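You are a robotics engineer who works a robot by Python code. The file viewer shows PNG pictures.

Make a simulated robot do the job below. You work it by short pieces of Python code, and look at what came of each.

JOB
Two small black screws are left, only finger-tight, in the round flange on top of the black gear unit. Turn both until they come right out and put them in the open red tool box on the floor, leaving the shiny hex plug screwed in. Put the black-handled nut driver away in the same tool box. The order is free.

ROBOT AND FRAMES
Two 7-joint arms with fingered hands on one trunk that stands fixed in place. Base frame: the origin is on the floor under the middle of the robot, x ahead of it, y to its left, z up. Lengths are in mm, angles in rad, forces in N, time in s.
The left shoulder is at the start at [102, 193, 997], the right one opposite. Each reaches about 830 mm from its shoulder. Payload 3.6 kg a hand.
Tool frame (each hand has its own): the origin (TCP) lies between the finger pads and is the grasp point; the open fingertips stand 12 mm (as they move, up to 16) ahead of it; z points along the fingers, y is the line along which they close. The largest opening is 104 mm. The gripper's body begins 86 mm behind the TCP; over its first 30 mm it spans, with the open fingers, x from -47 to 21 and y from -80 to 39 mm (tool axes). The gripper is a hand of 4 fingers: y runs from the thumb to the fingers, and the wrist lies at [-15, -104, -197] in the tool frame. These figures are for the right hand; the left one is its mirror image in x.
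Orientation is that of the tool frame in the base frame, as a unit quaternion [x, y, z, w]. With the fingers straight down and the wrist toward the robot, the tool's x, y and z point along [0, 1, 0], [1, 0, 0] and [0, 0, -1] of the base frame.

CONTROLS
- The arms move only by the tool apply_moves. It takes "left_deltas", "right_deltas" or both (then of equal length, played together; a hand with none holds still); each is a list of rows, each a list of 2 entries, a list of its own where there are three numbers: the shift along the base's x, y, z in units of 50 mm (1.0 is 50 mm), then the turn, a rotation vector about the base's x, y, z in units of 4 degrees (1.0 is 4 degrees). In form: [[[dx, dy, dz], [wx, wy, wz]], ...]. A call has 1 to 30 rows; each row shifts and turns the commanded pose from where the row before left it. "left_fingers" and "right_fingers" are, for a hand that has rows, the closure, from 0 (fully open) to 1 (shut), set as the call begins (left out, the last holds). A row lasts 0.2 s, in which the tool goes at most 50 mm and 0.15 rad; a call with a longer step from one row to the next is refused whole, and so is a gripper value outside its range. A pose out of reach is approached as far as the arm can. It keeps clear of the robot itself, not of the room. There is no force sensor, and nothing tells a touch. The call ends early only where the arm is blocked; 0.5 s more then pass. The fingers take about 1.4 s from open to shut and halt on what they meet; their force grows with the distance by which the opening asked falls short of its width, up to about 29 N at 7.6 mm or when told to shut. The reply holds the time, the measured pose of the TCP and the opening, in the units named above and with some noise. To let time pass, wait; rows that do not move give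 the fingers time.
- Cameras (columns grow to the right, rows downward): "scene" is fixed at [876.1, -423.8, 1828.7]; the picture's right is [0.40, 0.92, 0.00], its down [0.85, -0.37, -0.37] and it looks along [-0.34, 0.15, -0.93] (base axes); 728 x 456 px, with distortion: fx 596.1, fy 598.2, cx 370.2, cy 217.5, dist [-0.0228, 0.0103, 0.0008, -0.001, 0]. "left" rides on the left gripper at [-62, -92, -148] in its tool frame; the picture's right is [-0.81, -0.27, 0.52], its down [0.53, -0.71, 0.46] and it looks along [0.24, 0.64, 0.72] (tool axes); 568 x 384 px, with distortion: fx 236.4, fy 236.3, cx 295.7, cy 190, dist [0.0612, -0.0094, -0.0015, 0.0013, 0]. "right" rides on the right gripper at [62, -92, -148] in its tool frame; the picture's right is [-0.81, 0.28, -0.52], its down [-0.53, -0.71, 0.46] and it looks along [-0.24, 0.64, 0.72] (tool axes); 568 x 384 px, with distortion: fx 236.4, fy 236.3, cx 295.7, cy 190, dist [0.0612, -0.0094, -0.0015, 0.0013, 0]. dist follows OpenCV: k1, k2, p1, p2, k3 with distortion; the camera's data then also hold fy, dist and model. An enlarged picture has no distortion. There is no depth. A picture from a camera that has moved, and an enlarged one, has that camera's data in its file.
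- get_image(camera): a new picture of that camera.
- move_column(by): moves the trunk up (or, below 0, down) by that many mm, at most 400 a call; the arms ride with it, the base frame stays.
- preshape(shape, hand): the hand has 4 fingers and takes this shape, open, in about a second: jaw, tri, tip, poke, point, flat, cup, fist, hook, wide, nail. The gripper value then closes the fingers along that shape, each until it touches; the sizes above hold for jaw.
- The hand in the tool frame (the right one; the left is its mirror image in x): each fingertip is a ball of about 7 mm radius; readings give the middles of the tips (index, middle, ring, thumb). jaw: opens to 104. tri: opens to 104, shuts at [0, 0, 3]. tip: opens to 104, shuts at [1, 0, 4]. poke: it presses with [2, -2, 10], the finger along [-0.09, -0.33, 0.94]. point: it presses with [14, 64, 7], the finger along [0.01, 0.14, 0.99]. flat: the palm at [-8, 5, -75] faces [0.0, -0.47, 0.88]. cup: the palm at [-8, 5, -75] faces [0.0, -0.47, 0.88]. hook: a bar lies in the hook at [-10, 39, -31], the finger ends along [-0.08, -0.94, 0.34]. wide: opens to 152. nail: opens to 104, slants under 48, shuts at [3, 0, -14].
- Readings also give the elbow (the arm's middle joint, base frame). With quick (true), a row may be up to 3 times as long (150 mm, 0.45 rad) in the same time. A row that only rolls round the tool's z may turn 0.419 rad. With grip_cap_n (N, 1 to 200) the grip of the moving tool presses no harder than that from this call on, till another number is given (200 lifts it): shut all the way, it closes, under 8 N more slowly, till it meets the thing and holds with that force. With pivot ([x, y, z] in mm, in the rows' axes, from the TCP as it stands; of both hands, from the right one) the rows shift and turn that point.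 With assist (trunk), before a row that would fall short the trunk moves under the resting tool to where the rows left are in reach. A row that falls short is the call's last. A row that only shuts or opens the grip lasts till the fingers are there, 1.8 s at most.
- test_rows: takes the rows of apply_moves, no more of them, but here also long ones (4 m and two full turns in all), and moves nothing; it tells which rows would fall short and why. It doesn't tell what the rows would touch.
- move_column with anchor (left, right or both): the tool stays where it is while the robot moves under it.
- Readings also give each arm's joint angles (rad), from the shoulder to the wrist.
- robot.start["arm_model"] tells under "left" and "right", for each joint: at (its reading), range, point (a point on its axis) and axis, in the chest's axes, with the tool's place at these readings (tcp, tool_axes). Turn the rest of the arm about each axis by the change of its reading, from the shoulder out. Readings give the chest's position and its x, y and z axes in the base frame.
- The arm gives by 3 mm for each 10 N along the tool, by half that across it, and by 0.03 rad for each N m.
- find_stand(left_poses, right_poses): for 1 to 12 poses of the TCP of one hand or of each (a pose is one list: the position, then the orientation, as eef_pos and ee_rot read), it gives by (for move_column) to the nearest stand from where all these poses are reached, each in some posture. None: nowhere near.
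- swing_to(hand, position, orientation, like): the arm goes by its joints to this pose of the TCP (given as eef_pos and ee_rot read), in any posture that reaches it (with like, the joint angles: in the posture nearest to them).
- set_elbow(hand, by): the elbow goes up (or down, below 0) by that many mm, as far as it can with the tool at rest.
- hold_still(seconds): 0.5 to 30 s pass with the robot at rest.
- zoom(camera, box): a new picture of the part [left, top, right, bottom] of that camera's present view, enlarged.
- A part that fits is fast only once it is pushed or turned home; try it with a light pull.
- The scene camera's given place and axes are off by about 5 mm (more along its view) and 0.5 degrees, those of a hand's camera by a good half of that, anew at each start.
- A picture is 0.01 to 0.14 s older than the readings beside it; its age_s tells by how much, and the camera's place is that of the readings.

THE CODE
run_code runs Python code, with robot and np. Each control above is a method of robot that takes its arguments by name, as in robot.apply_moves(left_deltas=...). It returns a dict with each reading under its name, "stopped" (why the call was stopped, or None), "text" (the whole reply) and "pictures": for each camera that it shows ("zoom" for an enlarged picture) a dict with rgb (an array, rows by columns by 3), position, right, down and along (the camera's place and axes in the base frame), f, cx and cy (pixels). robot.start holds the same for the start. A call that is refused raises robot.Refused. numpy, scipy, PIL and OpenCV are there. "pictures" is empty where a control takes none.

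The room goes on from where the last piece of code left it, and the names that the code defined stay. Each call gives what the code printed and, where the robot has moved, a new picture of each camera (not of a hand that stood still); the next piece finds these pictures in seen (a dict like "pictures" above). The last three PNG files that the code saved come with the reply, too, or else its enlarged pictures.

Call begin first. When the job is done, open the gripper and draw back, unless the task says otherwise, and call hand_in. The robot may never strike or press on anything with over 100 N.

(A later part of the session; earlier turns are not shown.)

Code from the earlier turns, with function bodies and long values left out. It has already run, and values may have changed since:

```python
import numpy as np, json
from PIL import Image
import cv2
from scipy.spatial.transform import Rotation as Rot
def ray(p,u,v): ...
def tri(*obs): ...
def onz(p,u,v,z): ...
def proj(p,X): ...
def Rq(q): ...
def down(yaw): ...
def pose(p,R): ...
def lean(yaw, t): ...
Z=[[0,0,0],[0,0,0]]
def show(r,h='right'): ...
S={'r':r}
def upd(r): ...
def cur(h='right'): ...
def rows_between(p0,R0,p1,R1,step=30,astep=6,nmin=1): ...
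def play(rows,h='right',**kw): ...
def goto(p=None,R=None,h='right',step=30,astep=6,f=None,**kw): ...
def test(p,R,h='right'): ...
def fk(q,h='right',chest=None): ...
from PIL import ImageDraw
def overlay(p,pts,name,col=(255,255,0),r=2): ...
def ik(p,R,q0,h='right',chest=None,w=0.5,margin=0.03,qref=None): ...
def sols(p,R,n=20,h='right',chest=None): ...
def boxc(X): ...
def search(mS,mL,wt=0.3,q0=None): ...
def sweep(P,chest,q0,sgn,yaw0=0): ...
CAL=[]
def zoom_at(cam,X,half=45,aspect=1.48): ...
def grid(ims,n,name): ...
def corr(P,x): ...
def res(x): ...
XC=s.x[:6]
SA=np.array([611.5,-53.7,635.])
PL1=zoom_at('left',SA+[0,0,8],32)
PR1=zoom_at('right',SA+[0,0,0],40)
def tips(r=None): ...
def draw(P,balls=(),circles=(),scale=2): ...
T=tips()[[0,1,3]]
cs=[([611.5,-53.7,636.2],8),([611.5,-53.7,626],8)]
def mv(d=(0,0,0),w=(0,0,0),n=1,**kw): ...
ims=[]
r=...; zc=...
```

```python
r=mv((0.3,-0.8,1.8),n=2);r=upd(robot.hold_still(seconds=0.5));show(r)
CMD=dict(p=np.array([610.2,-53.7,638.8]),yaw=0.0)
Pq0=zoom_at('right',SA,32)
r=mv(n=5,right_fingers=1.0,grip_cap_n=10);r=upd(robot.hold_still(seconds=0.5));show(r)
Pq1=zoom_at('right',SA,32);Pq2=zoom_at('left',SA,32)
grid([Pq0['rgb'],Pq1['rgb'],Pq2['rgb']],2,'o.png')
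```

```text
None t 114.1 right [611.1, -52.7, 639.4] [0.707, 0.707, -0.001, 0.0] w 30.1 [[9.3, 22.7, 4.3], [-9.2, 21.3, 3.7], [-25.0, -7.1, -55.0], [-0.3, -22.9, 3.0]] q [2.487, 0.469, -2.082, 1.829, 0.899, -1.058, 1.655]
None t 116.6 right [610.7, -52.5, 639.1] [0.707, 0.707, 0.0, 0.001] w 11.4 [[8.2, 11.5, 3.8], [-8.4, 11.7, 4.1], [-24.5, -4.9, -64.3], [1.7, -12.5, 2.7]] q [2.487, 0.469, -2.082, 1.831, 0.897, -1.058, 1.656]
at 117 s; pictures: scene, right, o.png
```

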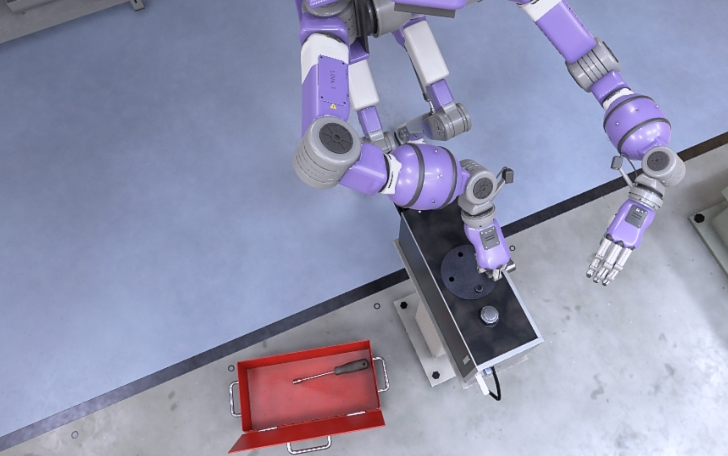

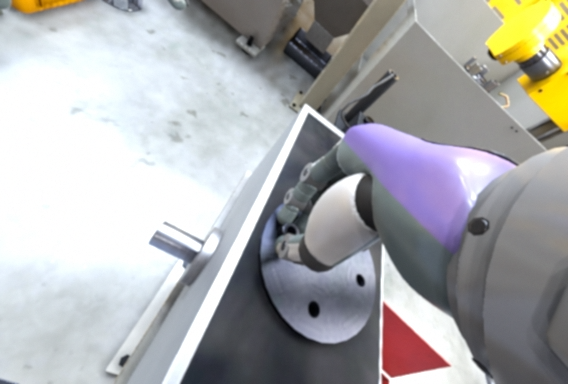

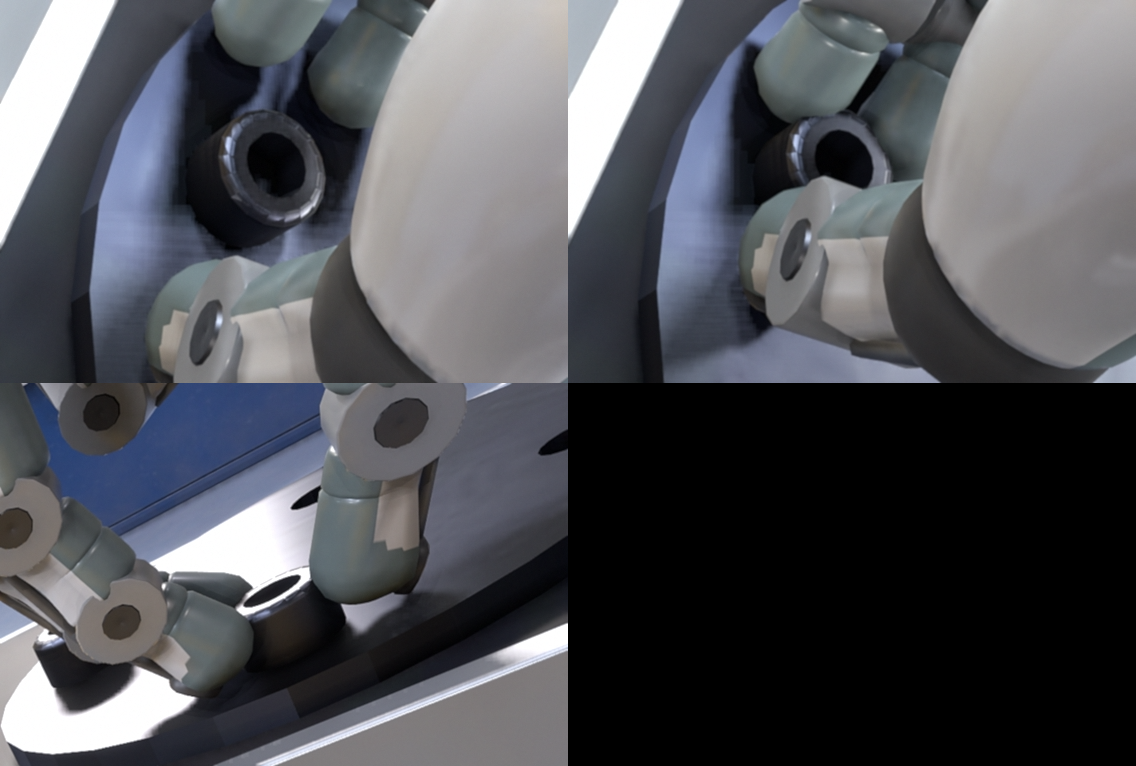

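```python
OFF=np.array([0,1.2,0.])
def tcp_for(ax,yaw,z): 
    p=np.array([ax[0],ax[1],z])-down(yaw).apply(OFF);p[2]=z;return p
LOG=[]
def turn(ax,yaw1,z1,astep=8,pre=0,post=0,**kw):
    y0=CMD['yaw'];z0=CMD['p'][2];n=max(1,int(np.ceil(abs(yaw1-y0)/astep)));rows=[Z]*pre;p=CMD['p'].copy()
    for k in range(1,n+1):
        y=y0+(yaw1-y0)*k/n;pn=tcp_for(ax,y,z0+(z1-z0)*k/n)
        rows.append([list(map(float,(pn-p)/50)),[0,0,float((yaw1-y0)/n/4)]]);p=pn
    rows+=[Z]*post
    r=play(rows,**kw);CMD['p']=p;CMD['yaw']=yaw1
    e=np.array(r['right_eef_pos'])-p;ea=(Rot.from_quat(r['right_ee_rot'])*down(yaw1).inv()).as_rotvec(degrees=True)
    LOG.append((yaw1,p.copy(),e,ea,r['right_grip_width'],r['right_fingertips']))
    bad=[l for l in r['text'].split('\n') if 'short' in l or 'block' in l]
    ft=r['right_fingertips']
    print('yaw',yaw1,'z',round(z1,1),'err',e,ea,'w',r['right_grip_width'],ft[0],ft[1],ft[3],'q1',r['right_joint angles'][0],r['stopped'] or '',bad or '')
    if bad or r['stopped']: raise RuntimeError('short')
    return r
AX=SA[:2].copy()
r=turn(AX,40,638.8,astep=6,post=1);Pa1=zoom_at('right',SA,32)
r=turn(AX,80,639.0,astep=6,post=1);Pa2=zoom_at('right',SA,32);Pa3=zoom_at('left',SA,32)
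r=turn(AX,80,639.5,post=2,right_fingers=0.72);Pa4=zoom_at('right',SA,32)
r=turn(AX,0,639.5,post=1);Pa5=zoom_at('right',SA,32)
grid([Pa1['rgb'],Pa2['rgb'],Pa3['rgb'],Pa4['rgb'],Pq0['rgb'],Pa5['rgb']],2,'o.png')
```

```text
yaw 40 z 638.8 err [-1.78  0.77  0.  ] [-0.41 -0.06  0.2 ] w 10.9 [8.1, 11.3, 3.2] [-8.6, 13.3, 4.3] [2.5, -10.6, 3.0] q1 2.529  
yaw 80 z 639.0 err [ 0.81 -1.22 -0.1 ] [-0.36 -0.2  -0.55] w 10.9 [9.1, 10.9, 4.5] [-9.7, 11.3, 3.3] [-3.5, -11.6, 1.6] q1 2.293  
yaw 80 z 639.5 err [-0.49 -0.12 -1.5 ] [-0.35 -0.08 -0.44] w 31.0 [9.2, 21.3, 4.4] [-8.7, 21.8, 4.1] [-0.2, -22.7, 1.8] q1 2.293  
yaw 0 z 639.5 err [ 0.2 -1.  -1.6] [-0.16  0.32 -0.16] w 31.0 [7.9, 21.4, 4.4] [-8.7, 21.8, 4.1] [-0.2, -22.7, 1.8] q1 2.429
at 126 s; pictures: scene, right, o.png
```

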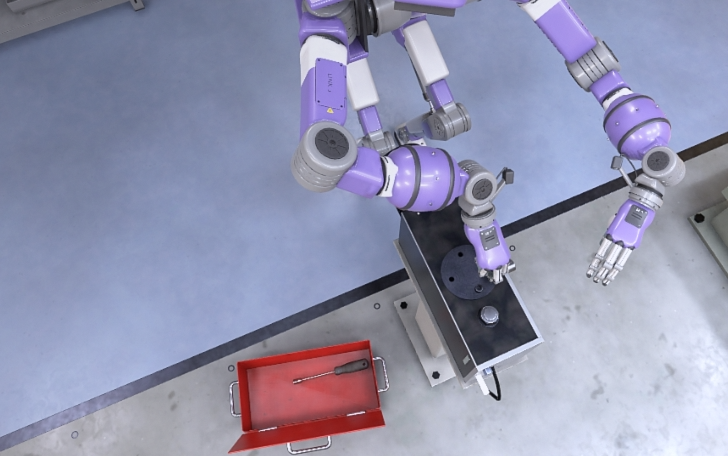

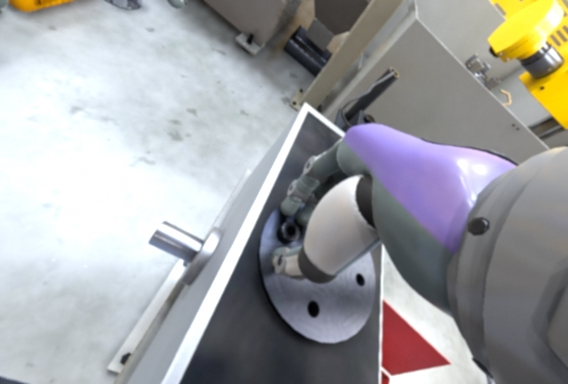

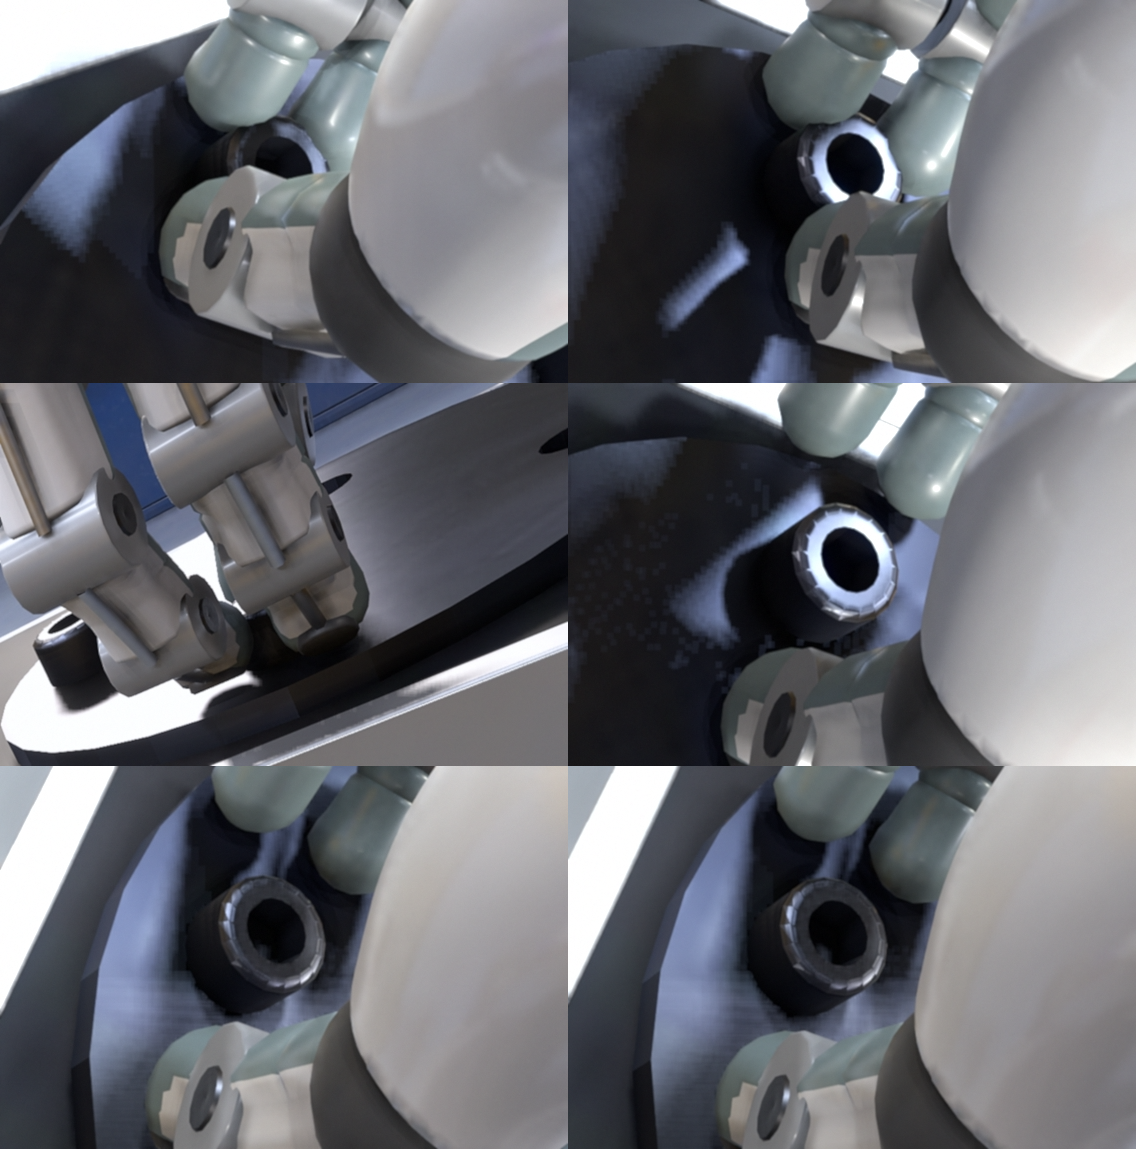

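```python
def crop(P,u,v,h=75,g=0.45,s=3):
    a=P['rgb'][max(0,v-h):v+h,max(0,u-h):u+h].astype(float)/255
    return np.array(Image.fromarray((a**g*255).astype(np.uint8)).resize((2*h*s,2*h*s),Image.BICUBIC))
grid([crop(Pq0,272,168),crop(Pa5,267,168),crop(Pa2,285,165),crop(Pa4,280,177)],2,'o.png')
PLb=zoom_at('left',SA,32)
Image.fromarray(PLb['rgb']).save('o2.png')
```

```text
at 126 s; pictures: o.png, o2.png
```

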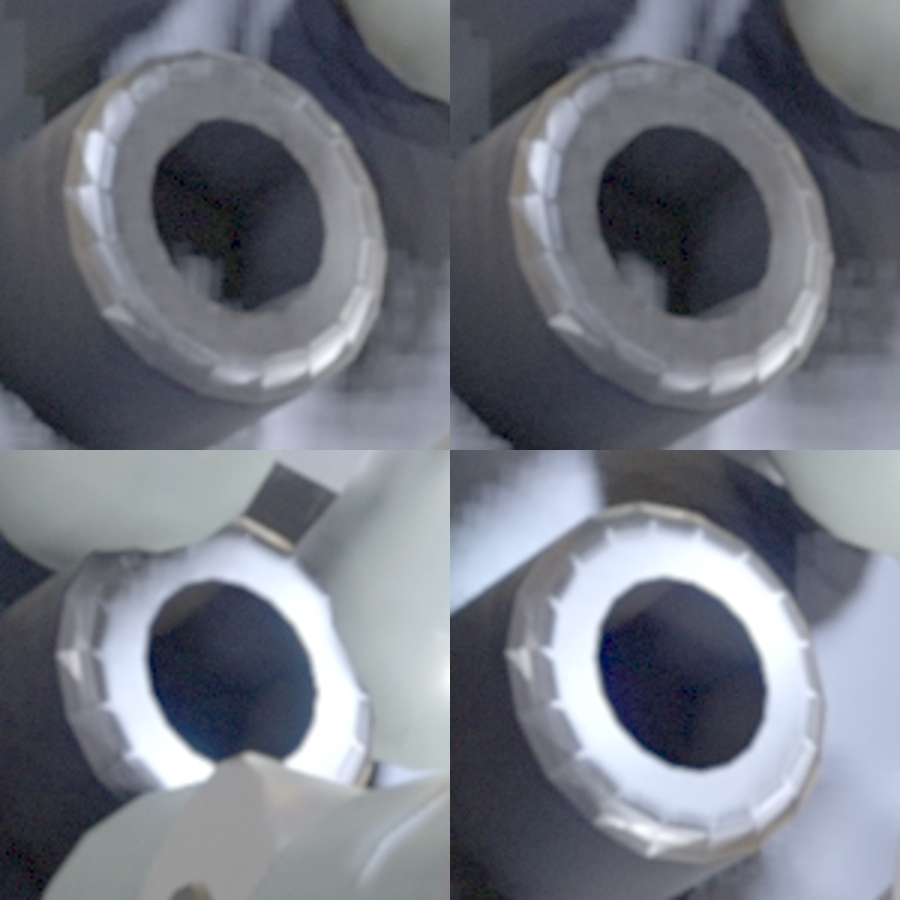

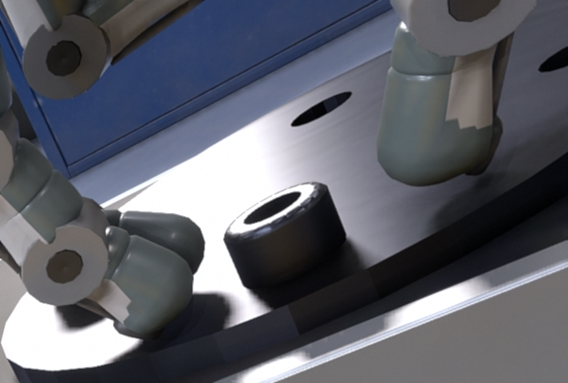

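```python
r=turn(AX,0,638.6,post=1)
r=turn(AX,0,638.6,post=5,right_fingers=1.0,grip_cap_n=200);Pa0=zoom_at('right',SA,32);Pl0=zoom_at('left',SA,32)
r=turn(AX,20,638.6,astep=5,post=1);Pa1=zoom_at('right',SA,32)
r=turn(AX,45,638.7,astep=5,post=1);Pa2=zoom_at('right',SA,32)
r=turn(AX,45,639.5,post=2,right_fingers=0.72)
r=turn(AX,0,639.5,post=1);Pa6=zoom_at('right',SA,32)
grid([Pa0['rgb'],Pl0['rgb'],Pa1['rgb'],Pa2['rgb']],2,'o.png')
grid([crop(Pa5,267,168),crop(Pa6,267,168)],2,'o2.png')
```

```text
yaw 0 z 638.6 err [ 0.4 -1.2 -1.1] [-0.16  0.32 -0.16] w 31.0 [7.9, 21.4, 4.4] [-8.7, 21.8, 4.1] [-0.2, -22.7, 1.8] q1 2.428  
yaw 0 z 638.6 err [ 0.6 -1.2 -0.9] [-0.08  0.08 -0.16] w 8.1 [6.0, 11.6, 3.7] [-8.4, 8.8, 4.8] [-0.1, -12.0, 1.9] q1 2.428  
yaw 20 z 638.6 err [-4.37  0.21 -0.7 ] [-0.15  0.39  0.04] w 3.1 [9.9, 5.9, 3.4] [-9.6, -5.9, -3.9] [0.9, -6.9, 0.9] q1 2.473  
yaw 45 z 638.7 err [-6.65 -1.25 -2.9 ] [-0.2   0.7  -0.39] w 0.1 [8.2, -2.6, 1.3] [-9.8, -11.3, -3.9] [2.1, -4.0, 1.4] q1 2.484  
yaw 45 z 639.5 err [-0.65 -0.05 -0.8 ] [-0.27  0.24 -0.28] w 30.2 [9.5, 23.0, 3.6] [-9.1, 22.3, 3.1] [-0.4, -23.5, 3.2] q1 2.485  
yaw 0 z 639.5 err [ 0.  -0.3 -0.7] [ 0.08  0.24 -0.16] w 30.2 [9.5, 23.0, 3.6] [-9.1, 22.3, 3.1] [-0.4, -23.5, 3.2] q1 2.431
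at 135 s; pictures: scene, o.png, o2.png
```

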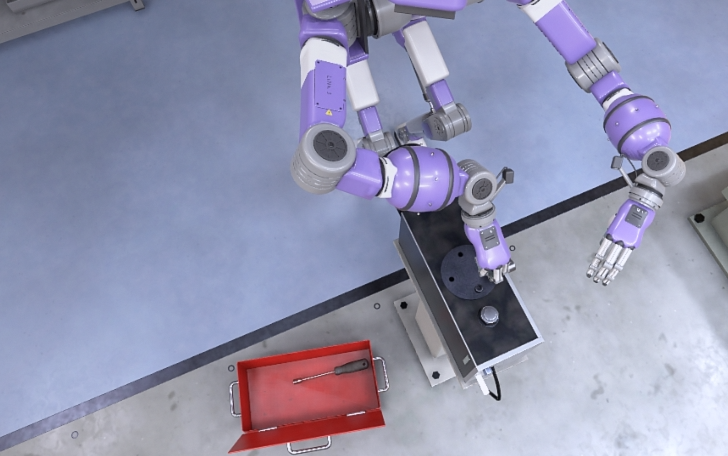

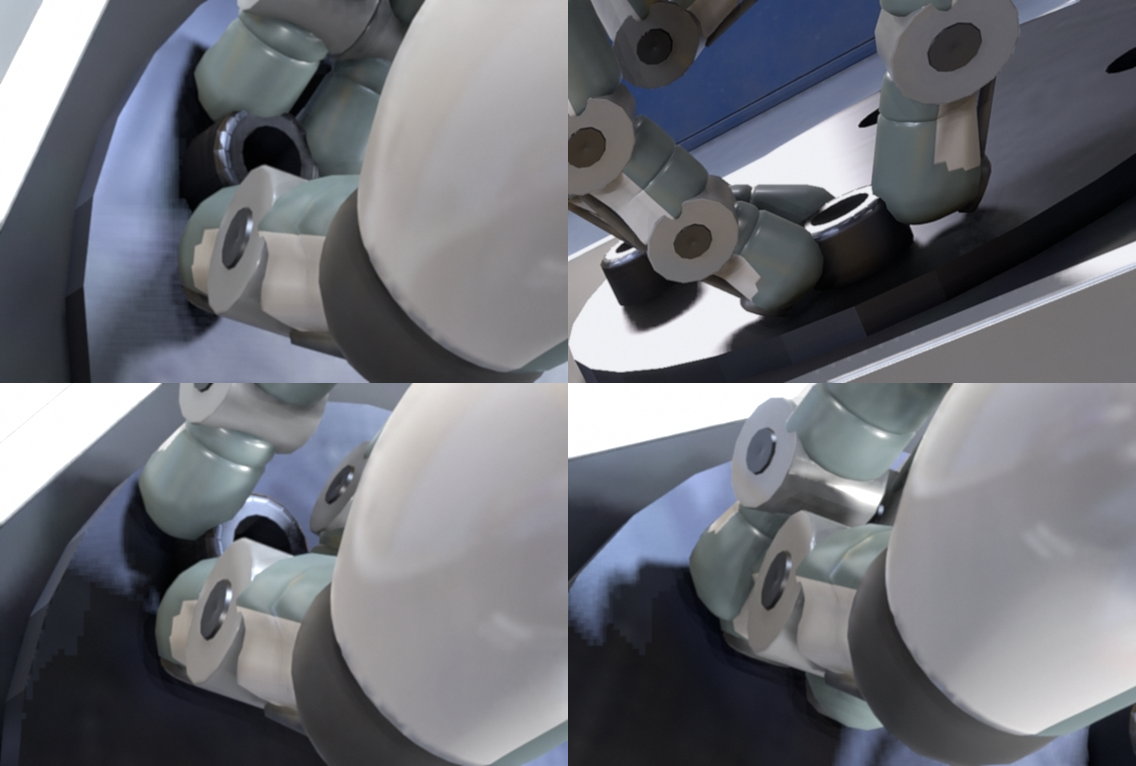

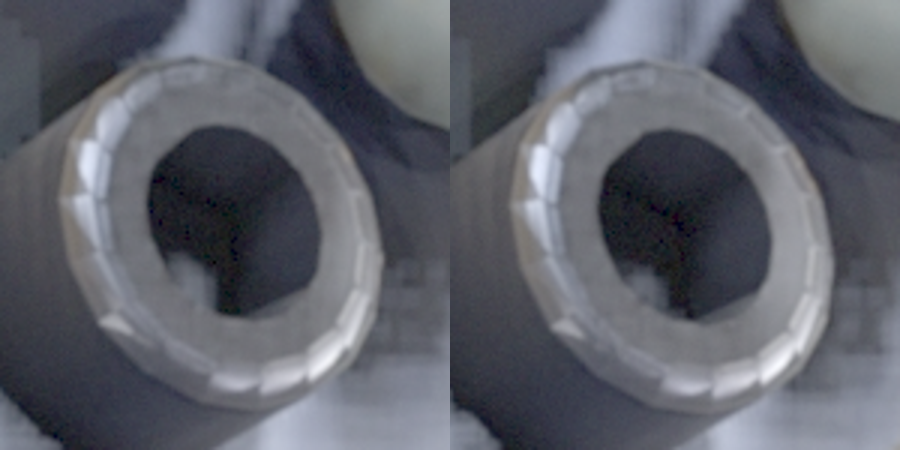

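```python
r=turn(AX,0,675,post=1)
ims=[]
for sh in ('nail','tip'):
    r=upd(robot.preshape(shape=sh,hand='right'))
    r=turn(AX,0,675,post=4,right_fingers=0.85)
    T=tips()[[0,3]]
    ims.append(draw(zoom_at('left',T.mean(0),32),T,scale=1));ims.append(draw(corr(zoom_at('right',T.mean(0),32),XC),T,scale=1))
grid(ims,2,'o.png')
```

```text
yaw 0 z 675 err [-0.9  0.9 -0.7] [ 0.08  0.24 -0.08] w 30.2 [9.5, 23.0, 3.6] [-9.1, 22.3, 3.1] [-0.4, -23.5, 3.2] q1 2.487  
yaw 0 z 675 err [-0.8  0.7 -0.9] [ 0.08  0.24 -0.16] w 16.1 [2.6, 14.7, -13.4] [-10.0, -3.6, -47.0] [2.9, -16.0, -14.4] q1 2.487  
yaw 0 z 675 err [-0.8  0.7 -0.9] [ 0.08  0.24 -0.16] w 14.1 [1.7, 13.9, 4.0] [-10.0, -3.6, -47.0] [0.0, -15.8, 2.6] q1 2.487
at 144 s; pictures: scene, right, o.png
```

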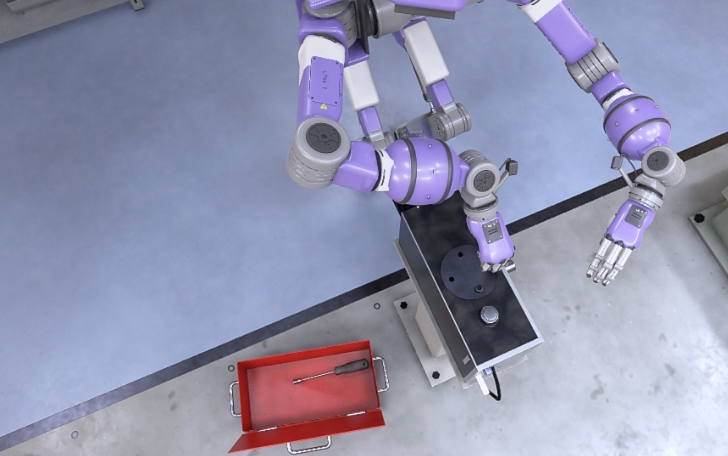

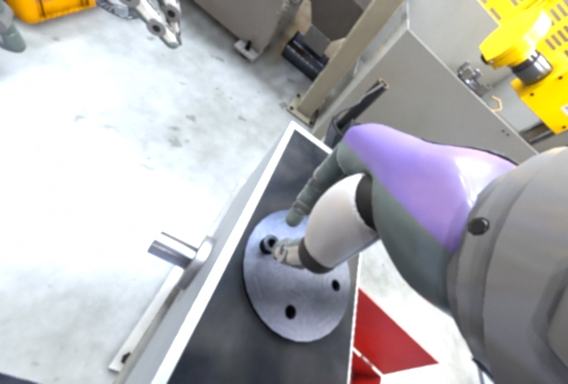

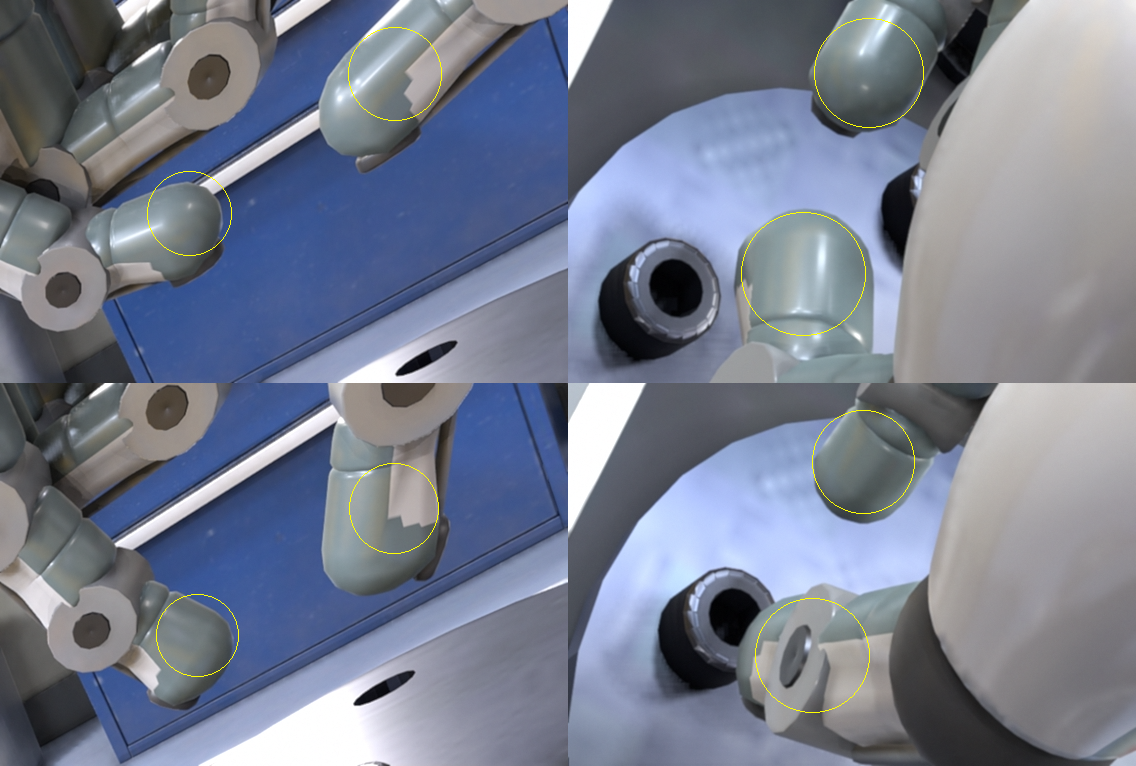

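```python
OFF=np.array([0.3,-0.3,0.])
r=turn(AX,0,675,post=2,right_fingers=0.72)
r=turn(AX,0,650,post=0)
r=turn(AX,0,643,post=0)
r=turn(AX,0,638.8,post=1);Pb0=zoom_at('right',SA,32);Pl0=zoom_at('left',SA,32)
r=turn(AX,0,638.8,post=5,right_fingers=1.0,grip_cap_n=20);Pa0=zoom_at('right',SA,32);Pl1=zoom_at('left',SA,32)
grid([Pb0['rgb'],Pl0['rgb'],Pa0['rgb'],Pl1['rgb']],2,'o.png')
```

```text
yaw 0 z 675 err [-0.7 -0.9 -1.8] [ 0.08  0.24 -0.16] w 27.6 [0.2, 21.2, 4.5] [-10.0, -3.6, -47.0] [-1.0, -22.1, 3.4] q1 2.487  
yaw 0 z 650 err [-0.2 -0.2 -1.9] [ 0.16  0.32 -0.08] w 27.5 [0.2, 21.2, 4.5] [-10.0, -3.6, -47.0] [-1.0, -22.1, 3.4] q1 2.435  
yaw 0 z 643 err [-0.2 -0.4 -2.1] [ 0.08  0.24 -0.08] w 27.5 [0.2, 21.2, 4.5] [-10.0, -3.6, -47.0] [-1.0, -22.1, 3.4] q1 2.419  
yaw 0 z 638.8 err [ 1.3  0.  -0.7] [ 0.08  0.24 -0.16] w 27.9 [0.2, 21.2, 4.5] [-10.0, -3.6, -47.0] [-1.0, -22.1, 3.4] q1 2.412  
yaw 0 z 638.8 err [ 1.   0.4 -0.6] [ 0.08  0.08 -0.16] w 8.9 [0.9, 11.7, 4.3] [-9.0, -3.1, -52.0] [-0.7, -13.4, 2.6] q1 2.412
at 148 s; pictures: scene, right, o.png
```

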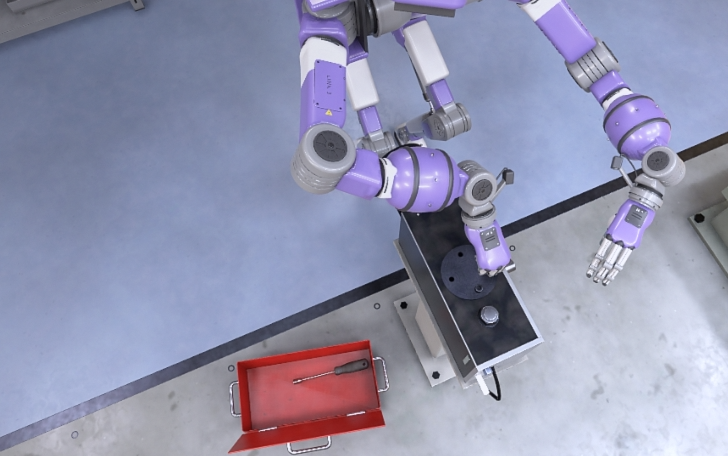

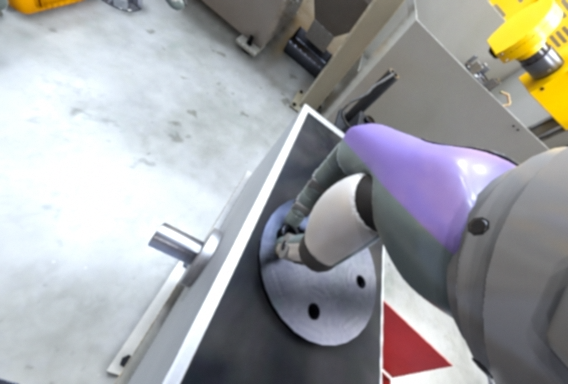

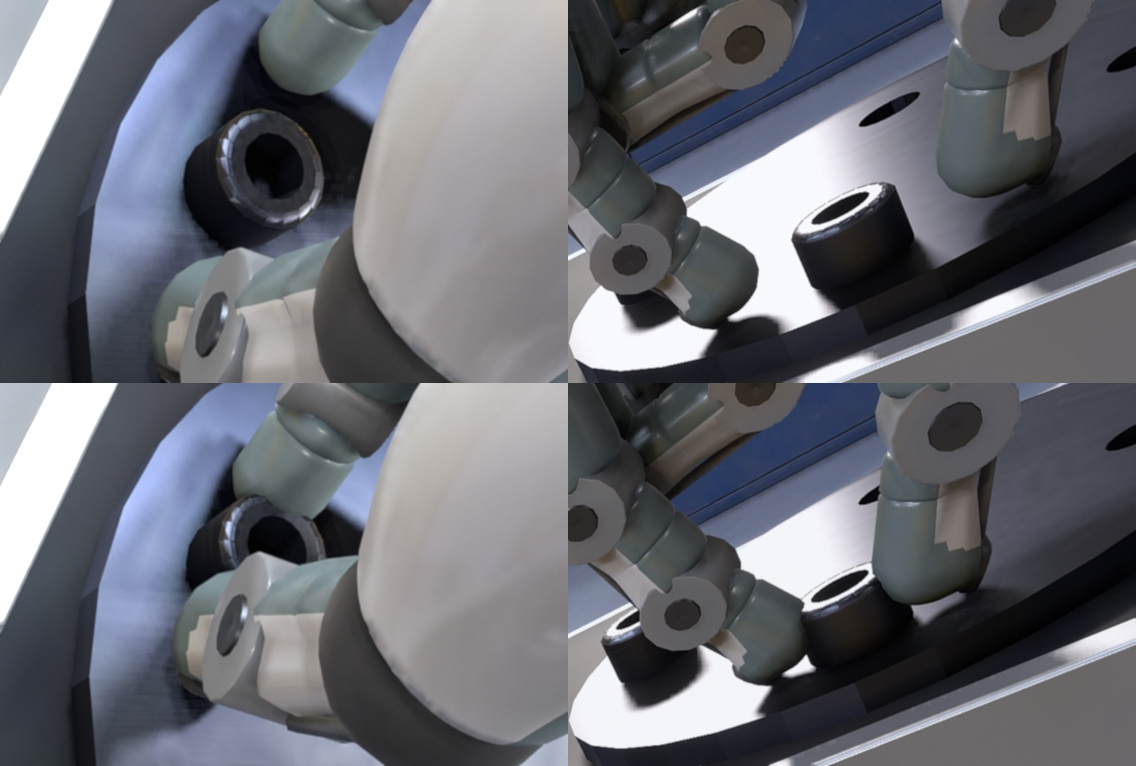

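```python
ims=[]
for y in (15,30,45):
    r=turn(AX,y,638.8,astep=4,post=1);ims+= [zoom_at('right',SA,32)['rgb'],zoom_at('left',SA,32)['rgb']]
    if r['right_grip_width']<5: break
r=turn(AX,CMD['yaw'],639.8,post=2,right_fingers=0.72)
r=turn(AX,0,639.8,post=1);Pa7=zoom_at('right',SA,32)
grid(ims,2,'o.png')
grid([crop(Pa6,267,168),crop(Pa7,267,168)],2,'o2.png')
```

```text
yaw 15 z 638.8 err [ 0.13 -2.09 -1.3 ] [-0.41  0.03 -0.3 ] w 9.3 [0.9, 11.7, 4.3] [-8.7, -1.8, -58.4] [3.1, -13.1, 3.2] q1 2.449  
yaw 30 z 638.8 err [ 0.49 -2.39 -1.3 ] [-0.41 -0.03 -0.67] w 8.9 [0.9, 11.7, 4.3] [-8.7, -1.8, -58.4] [5.6, -11.7, 3.1] q1 2.463  
yaw 45 z 638.8 err [ 0.08 -2.   -1.2 ] [-0.04 -0.11 -0.54] w 8.6 [0.9, 11.7, 4.3] [-8.7, -1.8, -58.4] [2.7, -12.9, 3.2] q1 2.505  
yaw 45 z 639.8 err [ 0.38  0.   -1.1 ] [-0.21  0.09 -0.28] w 26.7 [0.0, 23.1, 3.7] [-8.5, -3.2, -56.0] [1.9, -23.7, 3.2] q1 2.505  
yaw 0 z 639.8 err [ 0.2  0.2 -1.1] [ 0.   -0.16 -0.49] w 27.5 [0.6, 21.6, 4.3] [-7.8, -4.0, -47.9] [-0.2, -22.4, 3.2] q1 2.426
at 155 s; pictures: scene, right, o.png, o2.png
```

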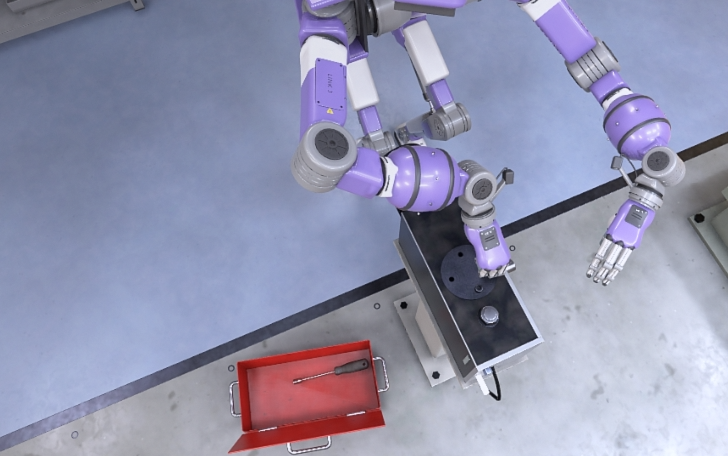

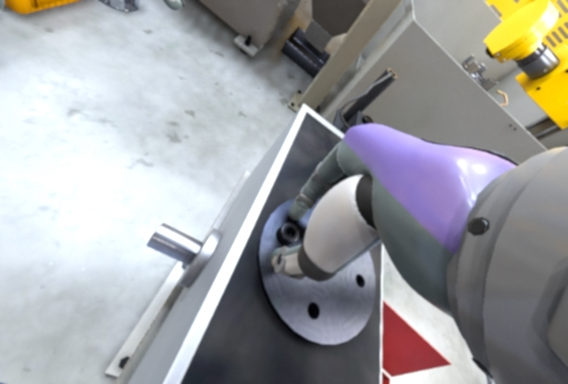

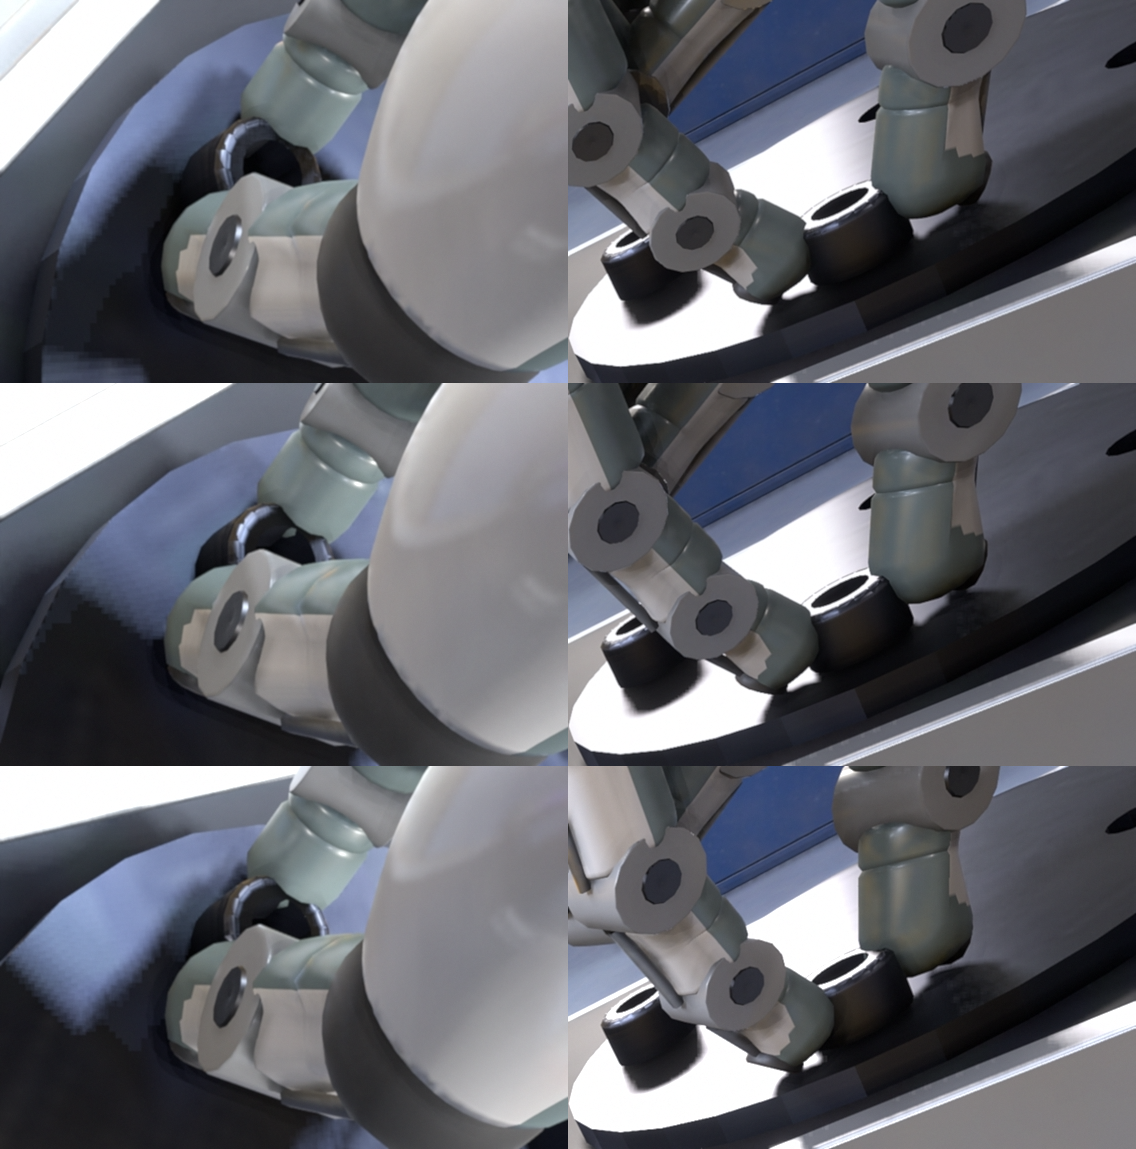

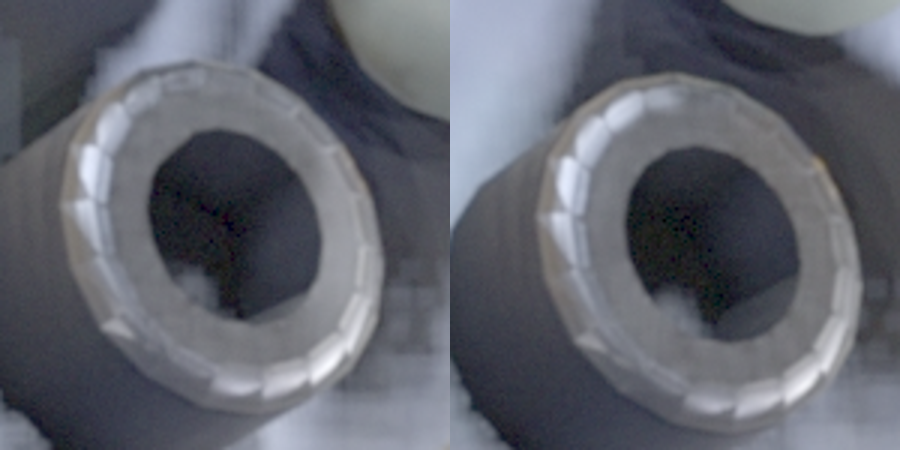

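```python
BOXL=None
pic=robot.get_image(camera='left')['pictures']['left'];u,v=proj(pic,SA+[0,0,2]);BOXL=[int(u-47),int(v-32),int(u+47),int(v+32)]
def side(): return robot.zoom(camera='left',box=BOXL)['pictures']['zoom']
SIDE=[side()]
def stroke(ax,y0,y1,z,dz=0.0,cap=20,astep=8,openf=0.72,up=1.0):
    turn(ax,y0,z+up,astep=8)
    turn(ax,y0,z,post=3,right_fingers=1.0,grip_cap_n=cap)
    r=turn(ax,y1,z+dz,astep=astep)
    turn(ax,y1,z+dz+up,post=1,right_fingers=openf)
    return r
for k in range(3):
    stroke(AX,-35,85,639.2,0.4,astep=6)
r=turn(AX,0,640.5,post=1);SIDE.append(side());Pa8=zoom_at('right',SA,32)
grid([SIDE[0]['rgb'],SIDE[1]['rgb']],2,'o.png')
grid([crop(Pa7,267,168),crop(Pa8,267,168)],2,'o2.png')
```

```text
yaw -35 z 640.2 err [ 0.53 -0.28 -0.8 ] [ 0.46  0.37 -0.08] w 27.4 [0.6, 21.6, 4.3] [-7.8, -4.0, -47.9] [-0.2, -22.4, 3.2] q1 2.379  
yaw -35 z 639.2 err [ 1.13 -1.28 -1.  ] [0.3  0.16 0.03] w 8.4 [0.8, 10.7, 4.3] [-8.0, -3.7, -50.2] [-0.2, -14.3, 2.7] q1 2.379  
yaw 85 z 639.6 err [ 0.47 -0.97 -1.7 ] [-0.   -0.11 -0.27] w 6.9 [0.8, 10.7, 4.3] [-8.2, -1.9, -57.3] [-0.2, -12.5, 3.0] q1 2.246  
yaw 85 z 640.6 err [-0.33 -0.77 -1.8 ] [-0.35 -0.1  -0.04] w 18.2 [0.8, 17.0, 4.2] [-8.1, -1.7, -57.5] [0.5, -18.6, 2.7] q1 2.248  
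yaw -35 z 640.2 err [-0.57  0.12 -1.9 ] [ 0.15 -0.05 -0.49] w 30.6 [-0.1, 21.8, 4.2] [-9.0, -4.2, -47.0] [0.7, -23.1, 3.3] q1 2.354  
yaw -35 z 639.2 err [ 0.63 -0.98 -1.1 ] [ 0.15 -0.05 -0.23] w 12.3 [1.3, 12.3, 4.4] [-9.5, -3.7, -47.9] [-0.3, -13.4, 2.8] q1 2.354  
yaw 85 z 639.6 err [-0.33 -0.57 -0.1 ] [ 0.34 -0.13 -0.27] w 10.2 [1.3, 12.3, 4.4] [-7.9, -3.2, -57.8] [-0.7, -12.0, 1.7] q1 2.25  
yaw 85 z 640.6 err [-1.83 -1.57 -0.8 ] [-0.24 -0.22 -0.04] w 19.7 [1.1, 16.0, 4.9] [-7.9, -3.2, -57.8] [-1.1, -14.8, 1.9] q1 2.257  
yaw -35 z 640.2 err [ 0.23 -2.48 -0.6 ] [ 0.3   0.16 -0.38] w 31.2 [-0.7, 22.1, 4.1] [-7.4, -4.2, -47.7] [0.7, -21.9, 2.3] q1 2.381  
yaw -35 z 639.2 err [ 1.53 -2.18 -0.2 ] [ 0.05 -0.1  -0.33] w 12.5 [1.2, 13.3, 3.2] [-7.8, -2.8, -47.3] [0.2, -15.9, 2.7] q1 2.379  
yaw 85 z 639.6 err [-0.13  1.03 -1.1 ] [ 0.2  -0.58 -0.39] w 11.0 [1.3, 11.4, 4.3] [-7.9, -2.5, -58.3] [0.1, -12.6, 2.0] q1 2.272  
yaw 85 z 640.6 err [-0.73 -2.87 -0.1 ] [-0.02 -0.46 -0.16] w 16.2 [1.2, 15.9, 4.9] [-7.9, -2.5, -58.3] [0.2, -14.5, 1.0] q1 2.272  
yaw 0 z 640.5 err [-0.3 -2.5 -1.8] [ 0.    0.16 -0.49] w 29.6 [-0.1, 22.4, 3.7] [-8.6, -4.3, -47.3] [1.0, -22.5, 3.2] q1 2.409
at 186 s; pictures: scene, o.png, o2.png
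```

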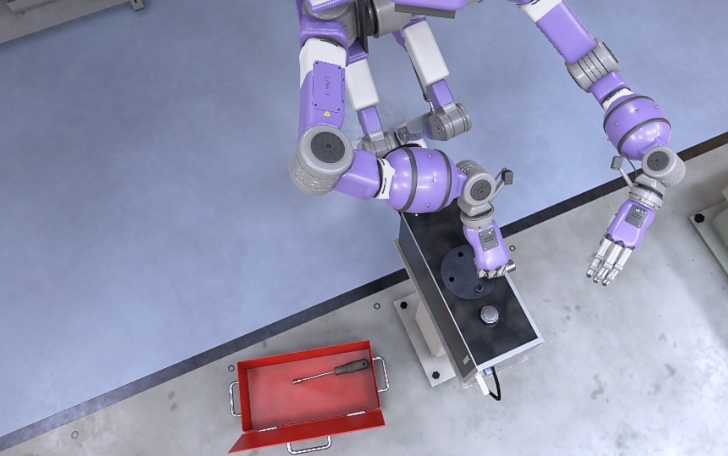

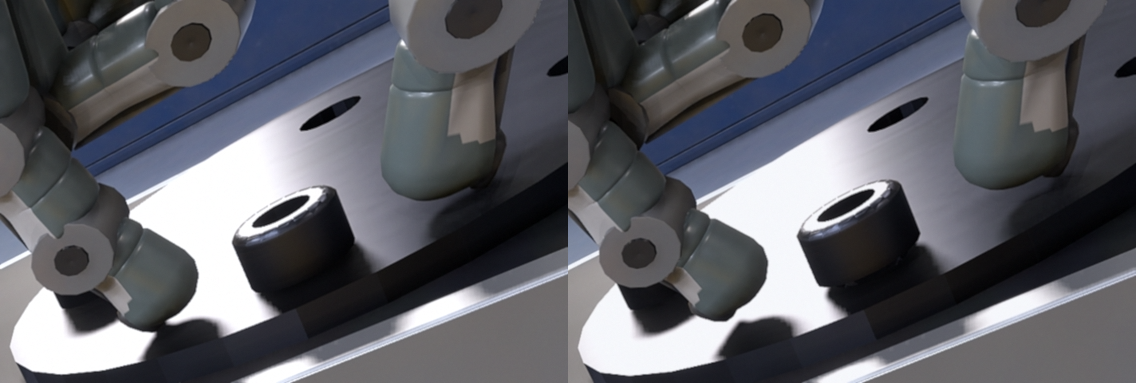

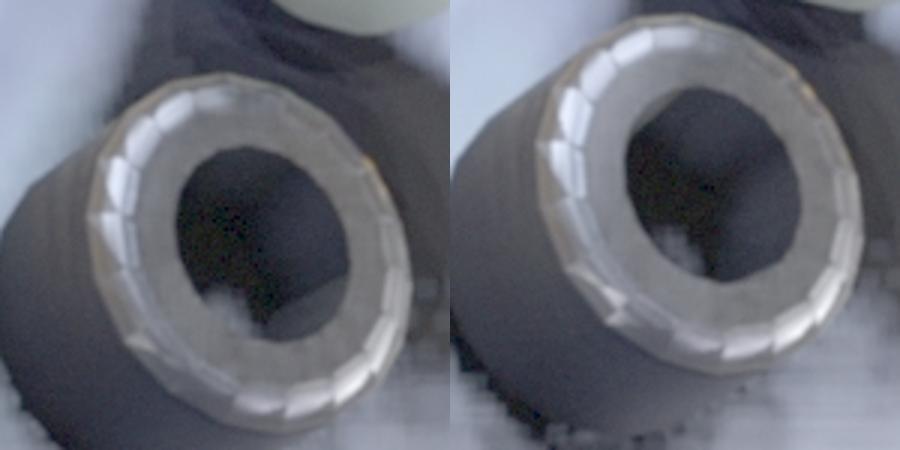

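```python
from scipy import ndimage as ndi
def blob(P,uv,thr=None,amin=150,amax=4000,rad=40,ring=False):
    g=cv2.GaussianBlur(P['rgb'].astype(np.float32).mean(2),(0,0),1.0);best=None
    for t in ([thr] if thr else (110,90,70,55,42,32)):
        lab,n=ndi.label(g<t)
        for i,sl in enumerate(ndi.find_objects(lab),1):
            m=ndi.binary_fill_holes(lab[sl]==i);a=m.sum()
            if a<amin or a>amax: continue
            yy,xx=np.nonzero(m);c=np.array([xx.mean()+sl[1].start,yy.mean()+sl[0].start])
            ev=np.linalg.eigvalsh(np.cov(xx,yy));fill=a/(4*np.pi*np.sqrt(ev[0]*ev[1]))
            if fill<0.95: continue
            d=np.linalg.norm(c-uv)
            if d<rad and (best is None or d<best[0]-3): best=(d,c,a,t)
    return best
for P in SIDE: print(blob(P,(282,208),rad=25),blob(P,(330,114),rad=15))
print(proj(SIDE[0],SA+[0,0,1])-proj(SIDE[0],SA))
def in_tool(P,r,uv,zt):
    o,d=ray(corr(P,XC),*uv);p=np.array(r['right_eef_pos']);R=Rot.from_quat(r['right_ee_rot'])
    o=R.inv().apply(o-p);d=R.inv().apply(d);return o+d*(zt-o[2])/d[2]
b=blob(Pa8,(280,155),amin=1500,amax=5000,rad=30);print(b)
print(in_tool(Pa8,S['r'],(267-75+(714-450)/3,168-75+184/3),2.5))
E=np.array([l[2] for l in LOG if l[4]>25]);print(E[-12:].mean(0),E[-5:].mean(0))
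```

```text
(np.float64(3.276206413900531), array([280.55, 210.94]), np.int64(660), 110) (np.float64(2.253467383017908), array([331.46, 112.28]), np.int64(829), 110)
(np.float64(5.3143471051743205), array([277.53, 205.12]), np.int64(667), 110) (np.float64(0.7832246544293288), array([330.66, 113.58]), np.int64(769), 90)
[-2.11 -5.09]
(np.float64(1.0680597871001491), array([279.42, 154.1 ]), np.int64(3133), 42)
[2.89 1.87 2.5 ]
[-0.02 -0.49 -1.27] [ 0.02 -0.99 -1.24]
at 186 s; pictures: none, as the robot has not moved
```

```python
def camT(P,r):
    p=np.array(r['right_eef_pos']);R=Rot.from_quat(r['right_ee_rot']);B=np.array([P['right'],P['down'],P['along']]).T
    return R.inv().apply(P['position']-p),R.inv().as_matrix()@B
cts=[camT(P,r) for r,P in CAL]+[camT(Pa8,S['r'])]
print(np.array([c[0] for c in cts]))
CT=np.mean([c[0] for c in cts],0);CB=Rot.from_matrix(np.array([c[1] for c in cts])).mean().as_matrix()
def toolcam(P):
    Q=dict(P);Q['position']=CT;Q['right'],Q['down'],Q['along']=CB.T;return corr(Q,XC)
def in_tool(P,uv,zt): return onz(toolcam(P),*uv,zt)
for n,P,zt in [('q0',Pq0,3),('a5',Pa5,3),('a6',Pa6,3),('b0',Pb0,2.5),('a7',Pa7,3),('a8',Pa8,2.5)]:
    b=blob(P,(275,162),amin=1500,amax=5000,rad=30);print(n,b and in_tool(P,b[1],zt))
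print('yaw80',in_tool(Pa4,(280-75+(682-450)/3,177-75+(675-450)/3),3))
```

```text
[[  62.93  -91.12 -148.3 ]
 [  62.34  -91.73 -147.54]
 [  63.08  -92.29 -148.09]
 [  63.61  -90.69 -146.89]
 [  61.87  -90.83 -148.98]
 [  63.62  -92.47 -150.24]]
q0 [0.4  1.63 3.  ]
a5 [0.63 2.13 3.  ]
a6 [0.11 2.19 3.  ]
b0 [0.51 0.34 2.5 ]
a7 [0.48 1.08 3.  ]
a8 [2.87 1.61 2.5 ]
yaw80 [-0.82  1.3   3.  ]
at 186 s; pictures: none, as the robot has not moved
```

```python
dummy=dict(f=236.4,fy=236.3,cx=295.7,cy=190,dist=np.array([0.0612,-0.0094,-0.0015,0.0013,0]))
u,v=proj(toolcam(dummy),[0,0,1]);BOXR=[int(u-47),int(v-32),int(u+47),int(v+32)];print(BOXR)
def top(): return robot.zoom(camera='right',box=BOXR)['pictures']['zoom']
REF=dict(sock=np.array([280.55,210.94]),hole=np.array([331.46,112.28]),up=np.array([-2.11,-5.09]),top=635.5)
ST=dict(rise=1.35,n=3)
def rise_of(P,guess):
    h=blob(P,REF['hole'],rad=12,amin=REF.get('hmin',400));sh=(h[1]-REF['hole']) if h else np.zeros(2)
    b=blob(P,REF['sock']+sh+REF['up']*guess,rad=14,amin=REF.get('smin',250),amax=1200)
    if b is None: return None
    d=b[1]-sh-REF['sock'];u=REF['up']
    return float(d@u/(u@u)),float(np.cross(u,d)/(u@u))
def recentre(gain=0.8):
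    P=top();zt=CMD['p'][2]-(REF['top']+ST['rise'])
    b=blob(P,proj(toolcam(P),[0.5,0.3,zt]),amin=1800,amax=5500,rad=45)
    if b is None: print('no socket found');return P,None
    e=in_tool(P,b[1],zt)-np.array([0.4,0.2,zt])
    CMD['p'][:2]-=gain*down(CMD['yaw']).apply(e)[:2]
    return P,e[:2]
import io,contextlib
def quiet(f,*a,**k):
    with contextlib.redirect_stdout(io.StringIO()) as s:
        try: return f(*a,**k)
        except Exception: err=s.getvalue()
    print(err);raise RuntimeError('move fell short')
CMD['p'][2]-=1.2
def zgrip(): return max(REF['top']+3.8,REF['top']-1.0+ST['rise'])
def cycle(ax,y0=-35,y1=85,cap=20):
    z=zgrip();n0=len(LOG)
    quiet(turn,ax,y0,z+0.5,post=1)
    P,e=recentre()
    quiet(turn,ax,y0,z,post=1)
    r0=quiet(turn,ax,y0,z,post=3,right_fingers=1.0,grip_cap_n=cap)
    r1=quiet(turn,ax,y1,z+1.5*(y1-y0)/360,astep=6,post=1)
    quiet(turn,ax,y1,z+0.5,post=3,right_fingers=0.72)
    quiet(turn,ax,0,z+0.5,post=1)
    Ps=side();m=rise_of(Ps,ST['rise']+0.5)
    if m: ST['rise']=m[0]
    ST['n']+=1
    ez=np.mean([l[2][2] for l in LOG[n0:]]);CMD['p'][2]+=0.6*ez
    print(ST['n'],'centre err',e,'w',r0['right_grip_width'],r1['right_grip_width'],'thumb',r1['right_fingertips'][3],'rise',m and np.round(m,2),'ez',round(ez,2),'elbow',S['r']['right_elbow'][2])
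    return P,Ps
ims=[]
for k in range(4):
    P,Ps=cycle(AX);ims+=[P['rgb'],Ps['rgb']]
grid(ims[-4:],2,'o.png')
```

```text
[245, 200, 339, 264]
4 centre err [2.87 0.02] w 11.8 10.3 thumb [0.5, -12.4, 2.5] rise [ 1.76 -0.01] ez -0.53 elbow 941.2
5 centre err [ 1.33 -0.71] w 11.2 11.4 thumb [0.3, -11.4, 1.3] rise [ 2.21 -0.03] ez -0.9 elbow 945.0
6 centre err [0.77 0.06] w 8.5 7.3 thumb [2.6, -13.9, 1.8] rise [ 2.57 -0.08] ez -1.02 elbow 941.4
7 centre err [ 0.31 -0.4 ] w 10.6 8.8 thumb [1.3, -12.9, 2.2] rise [2.95 0.01] ez -0.1 elbow 940.7
at 238 s; pictures: scene, o.png
```

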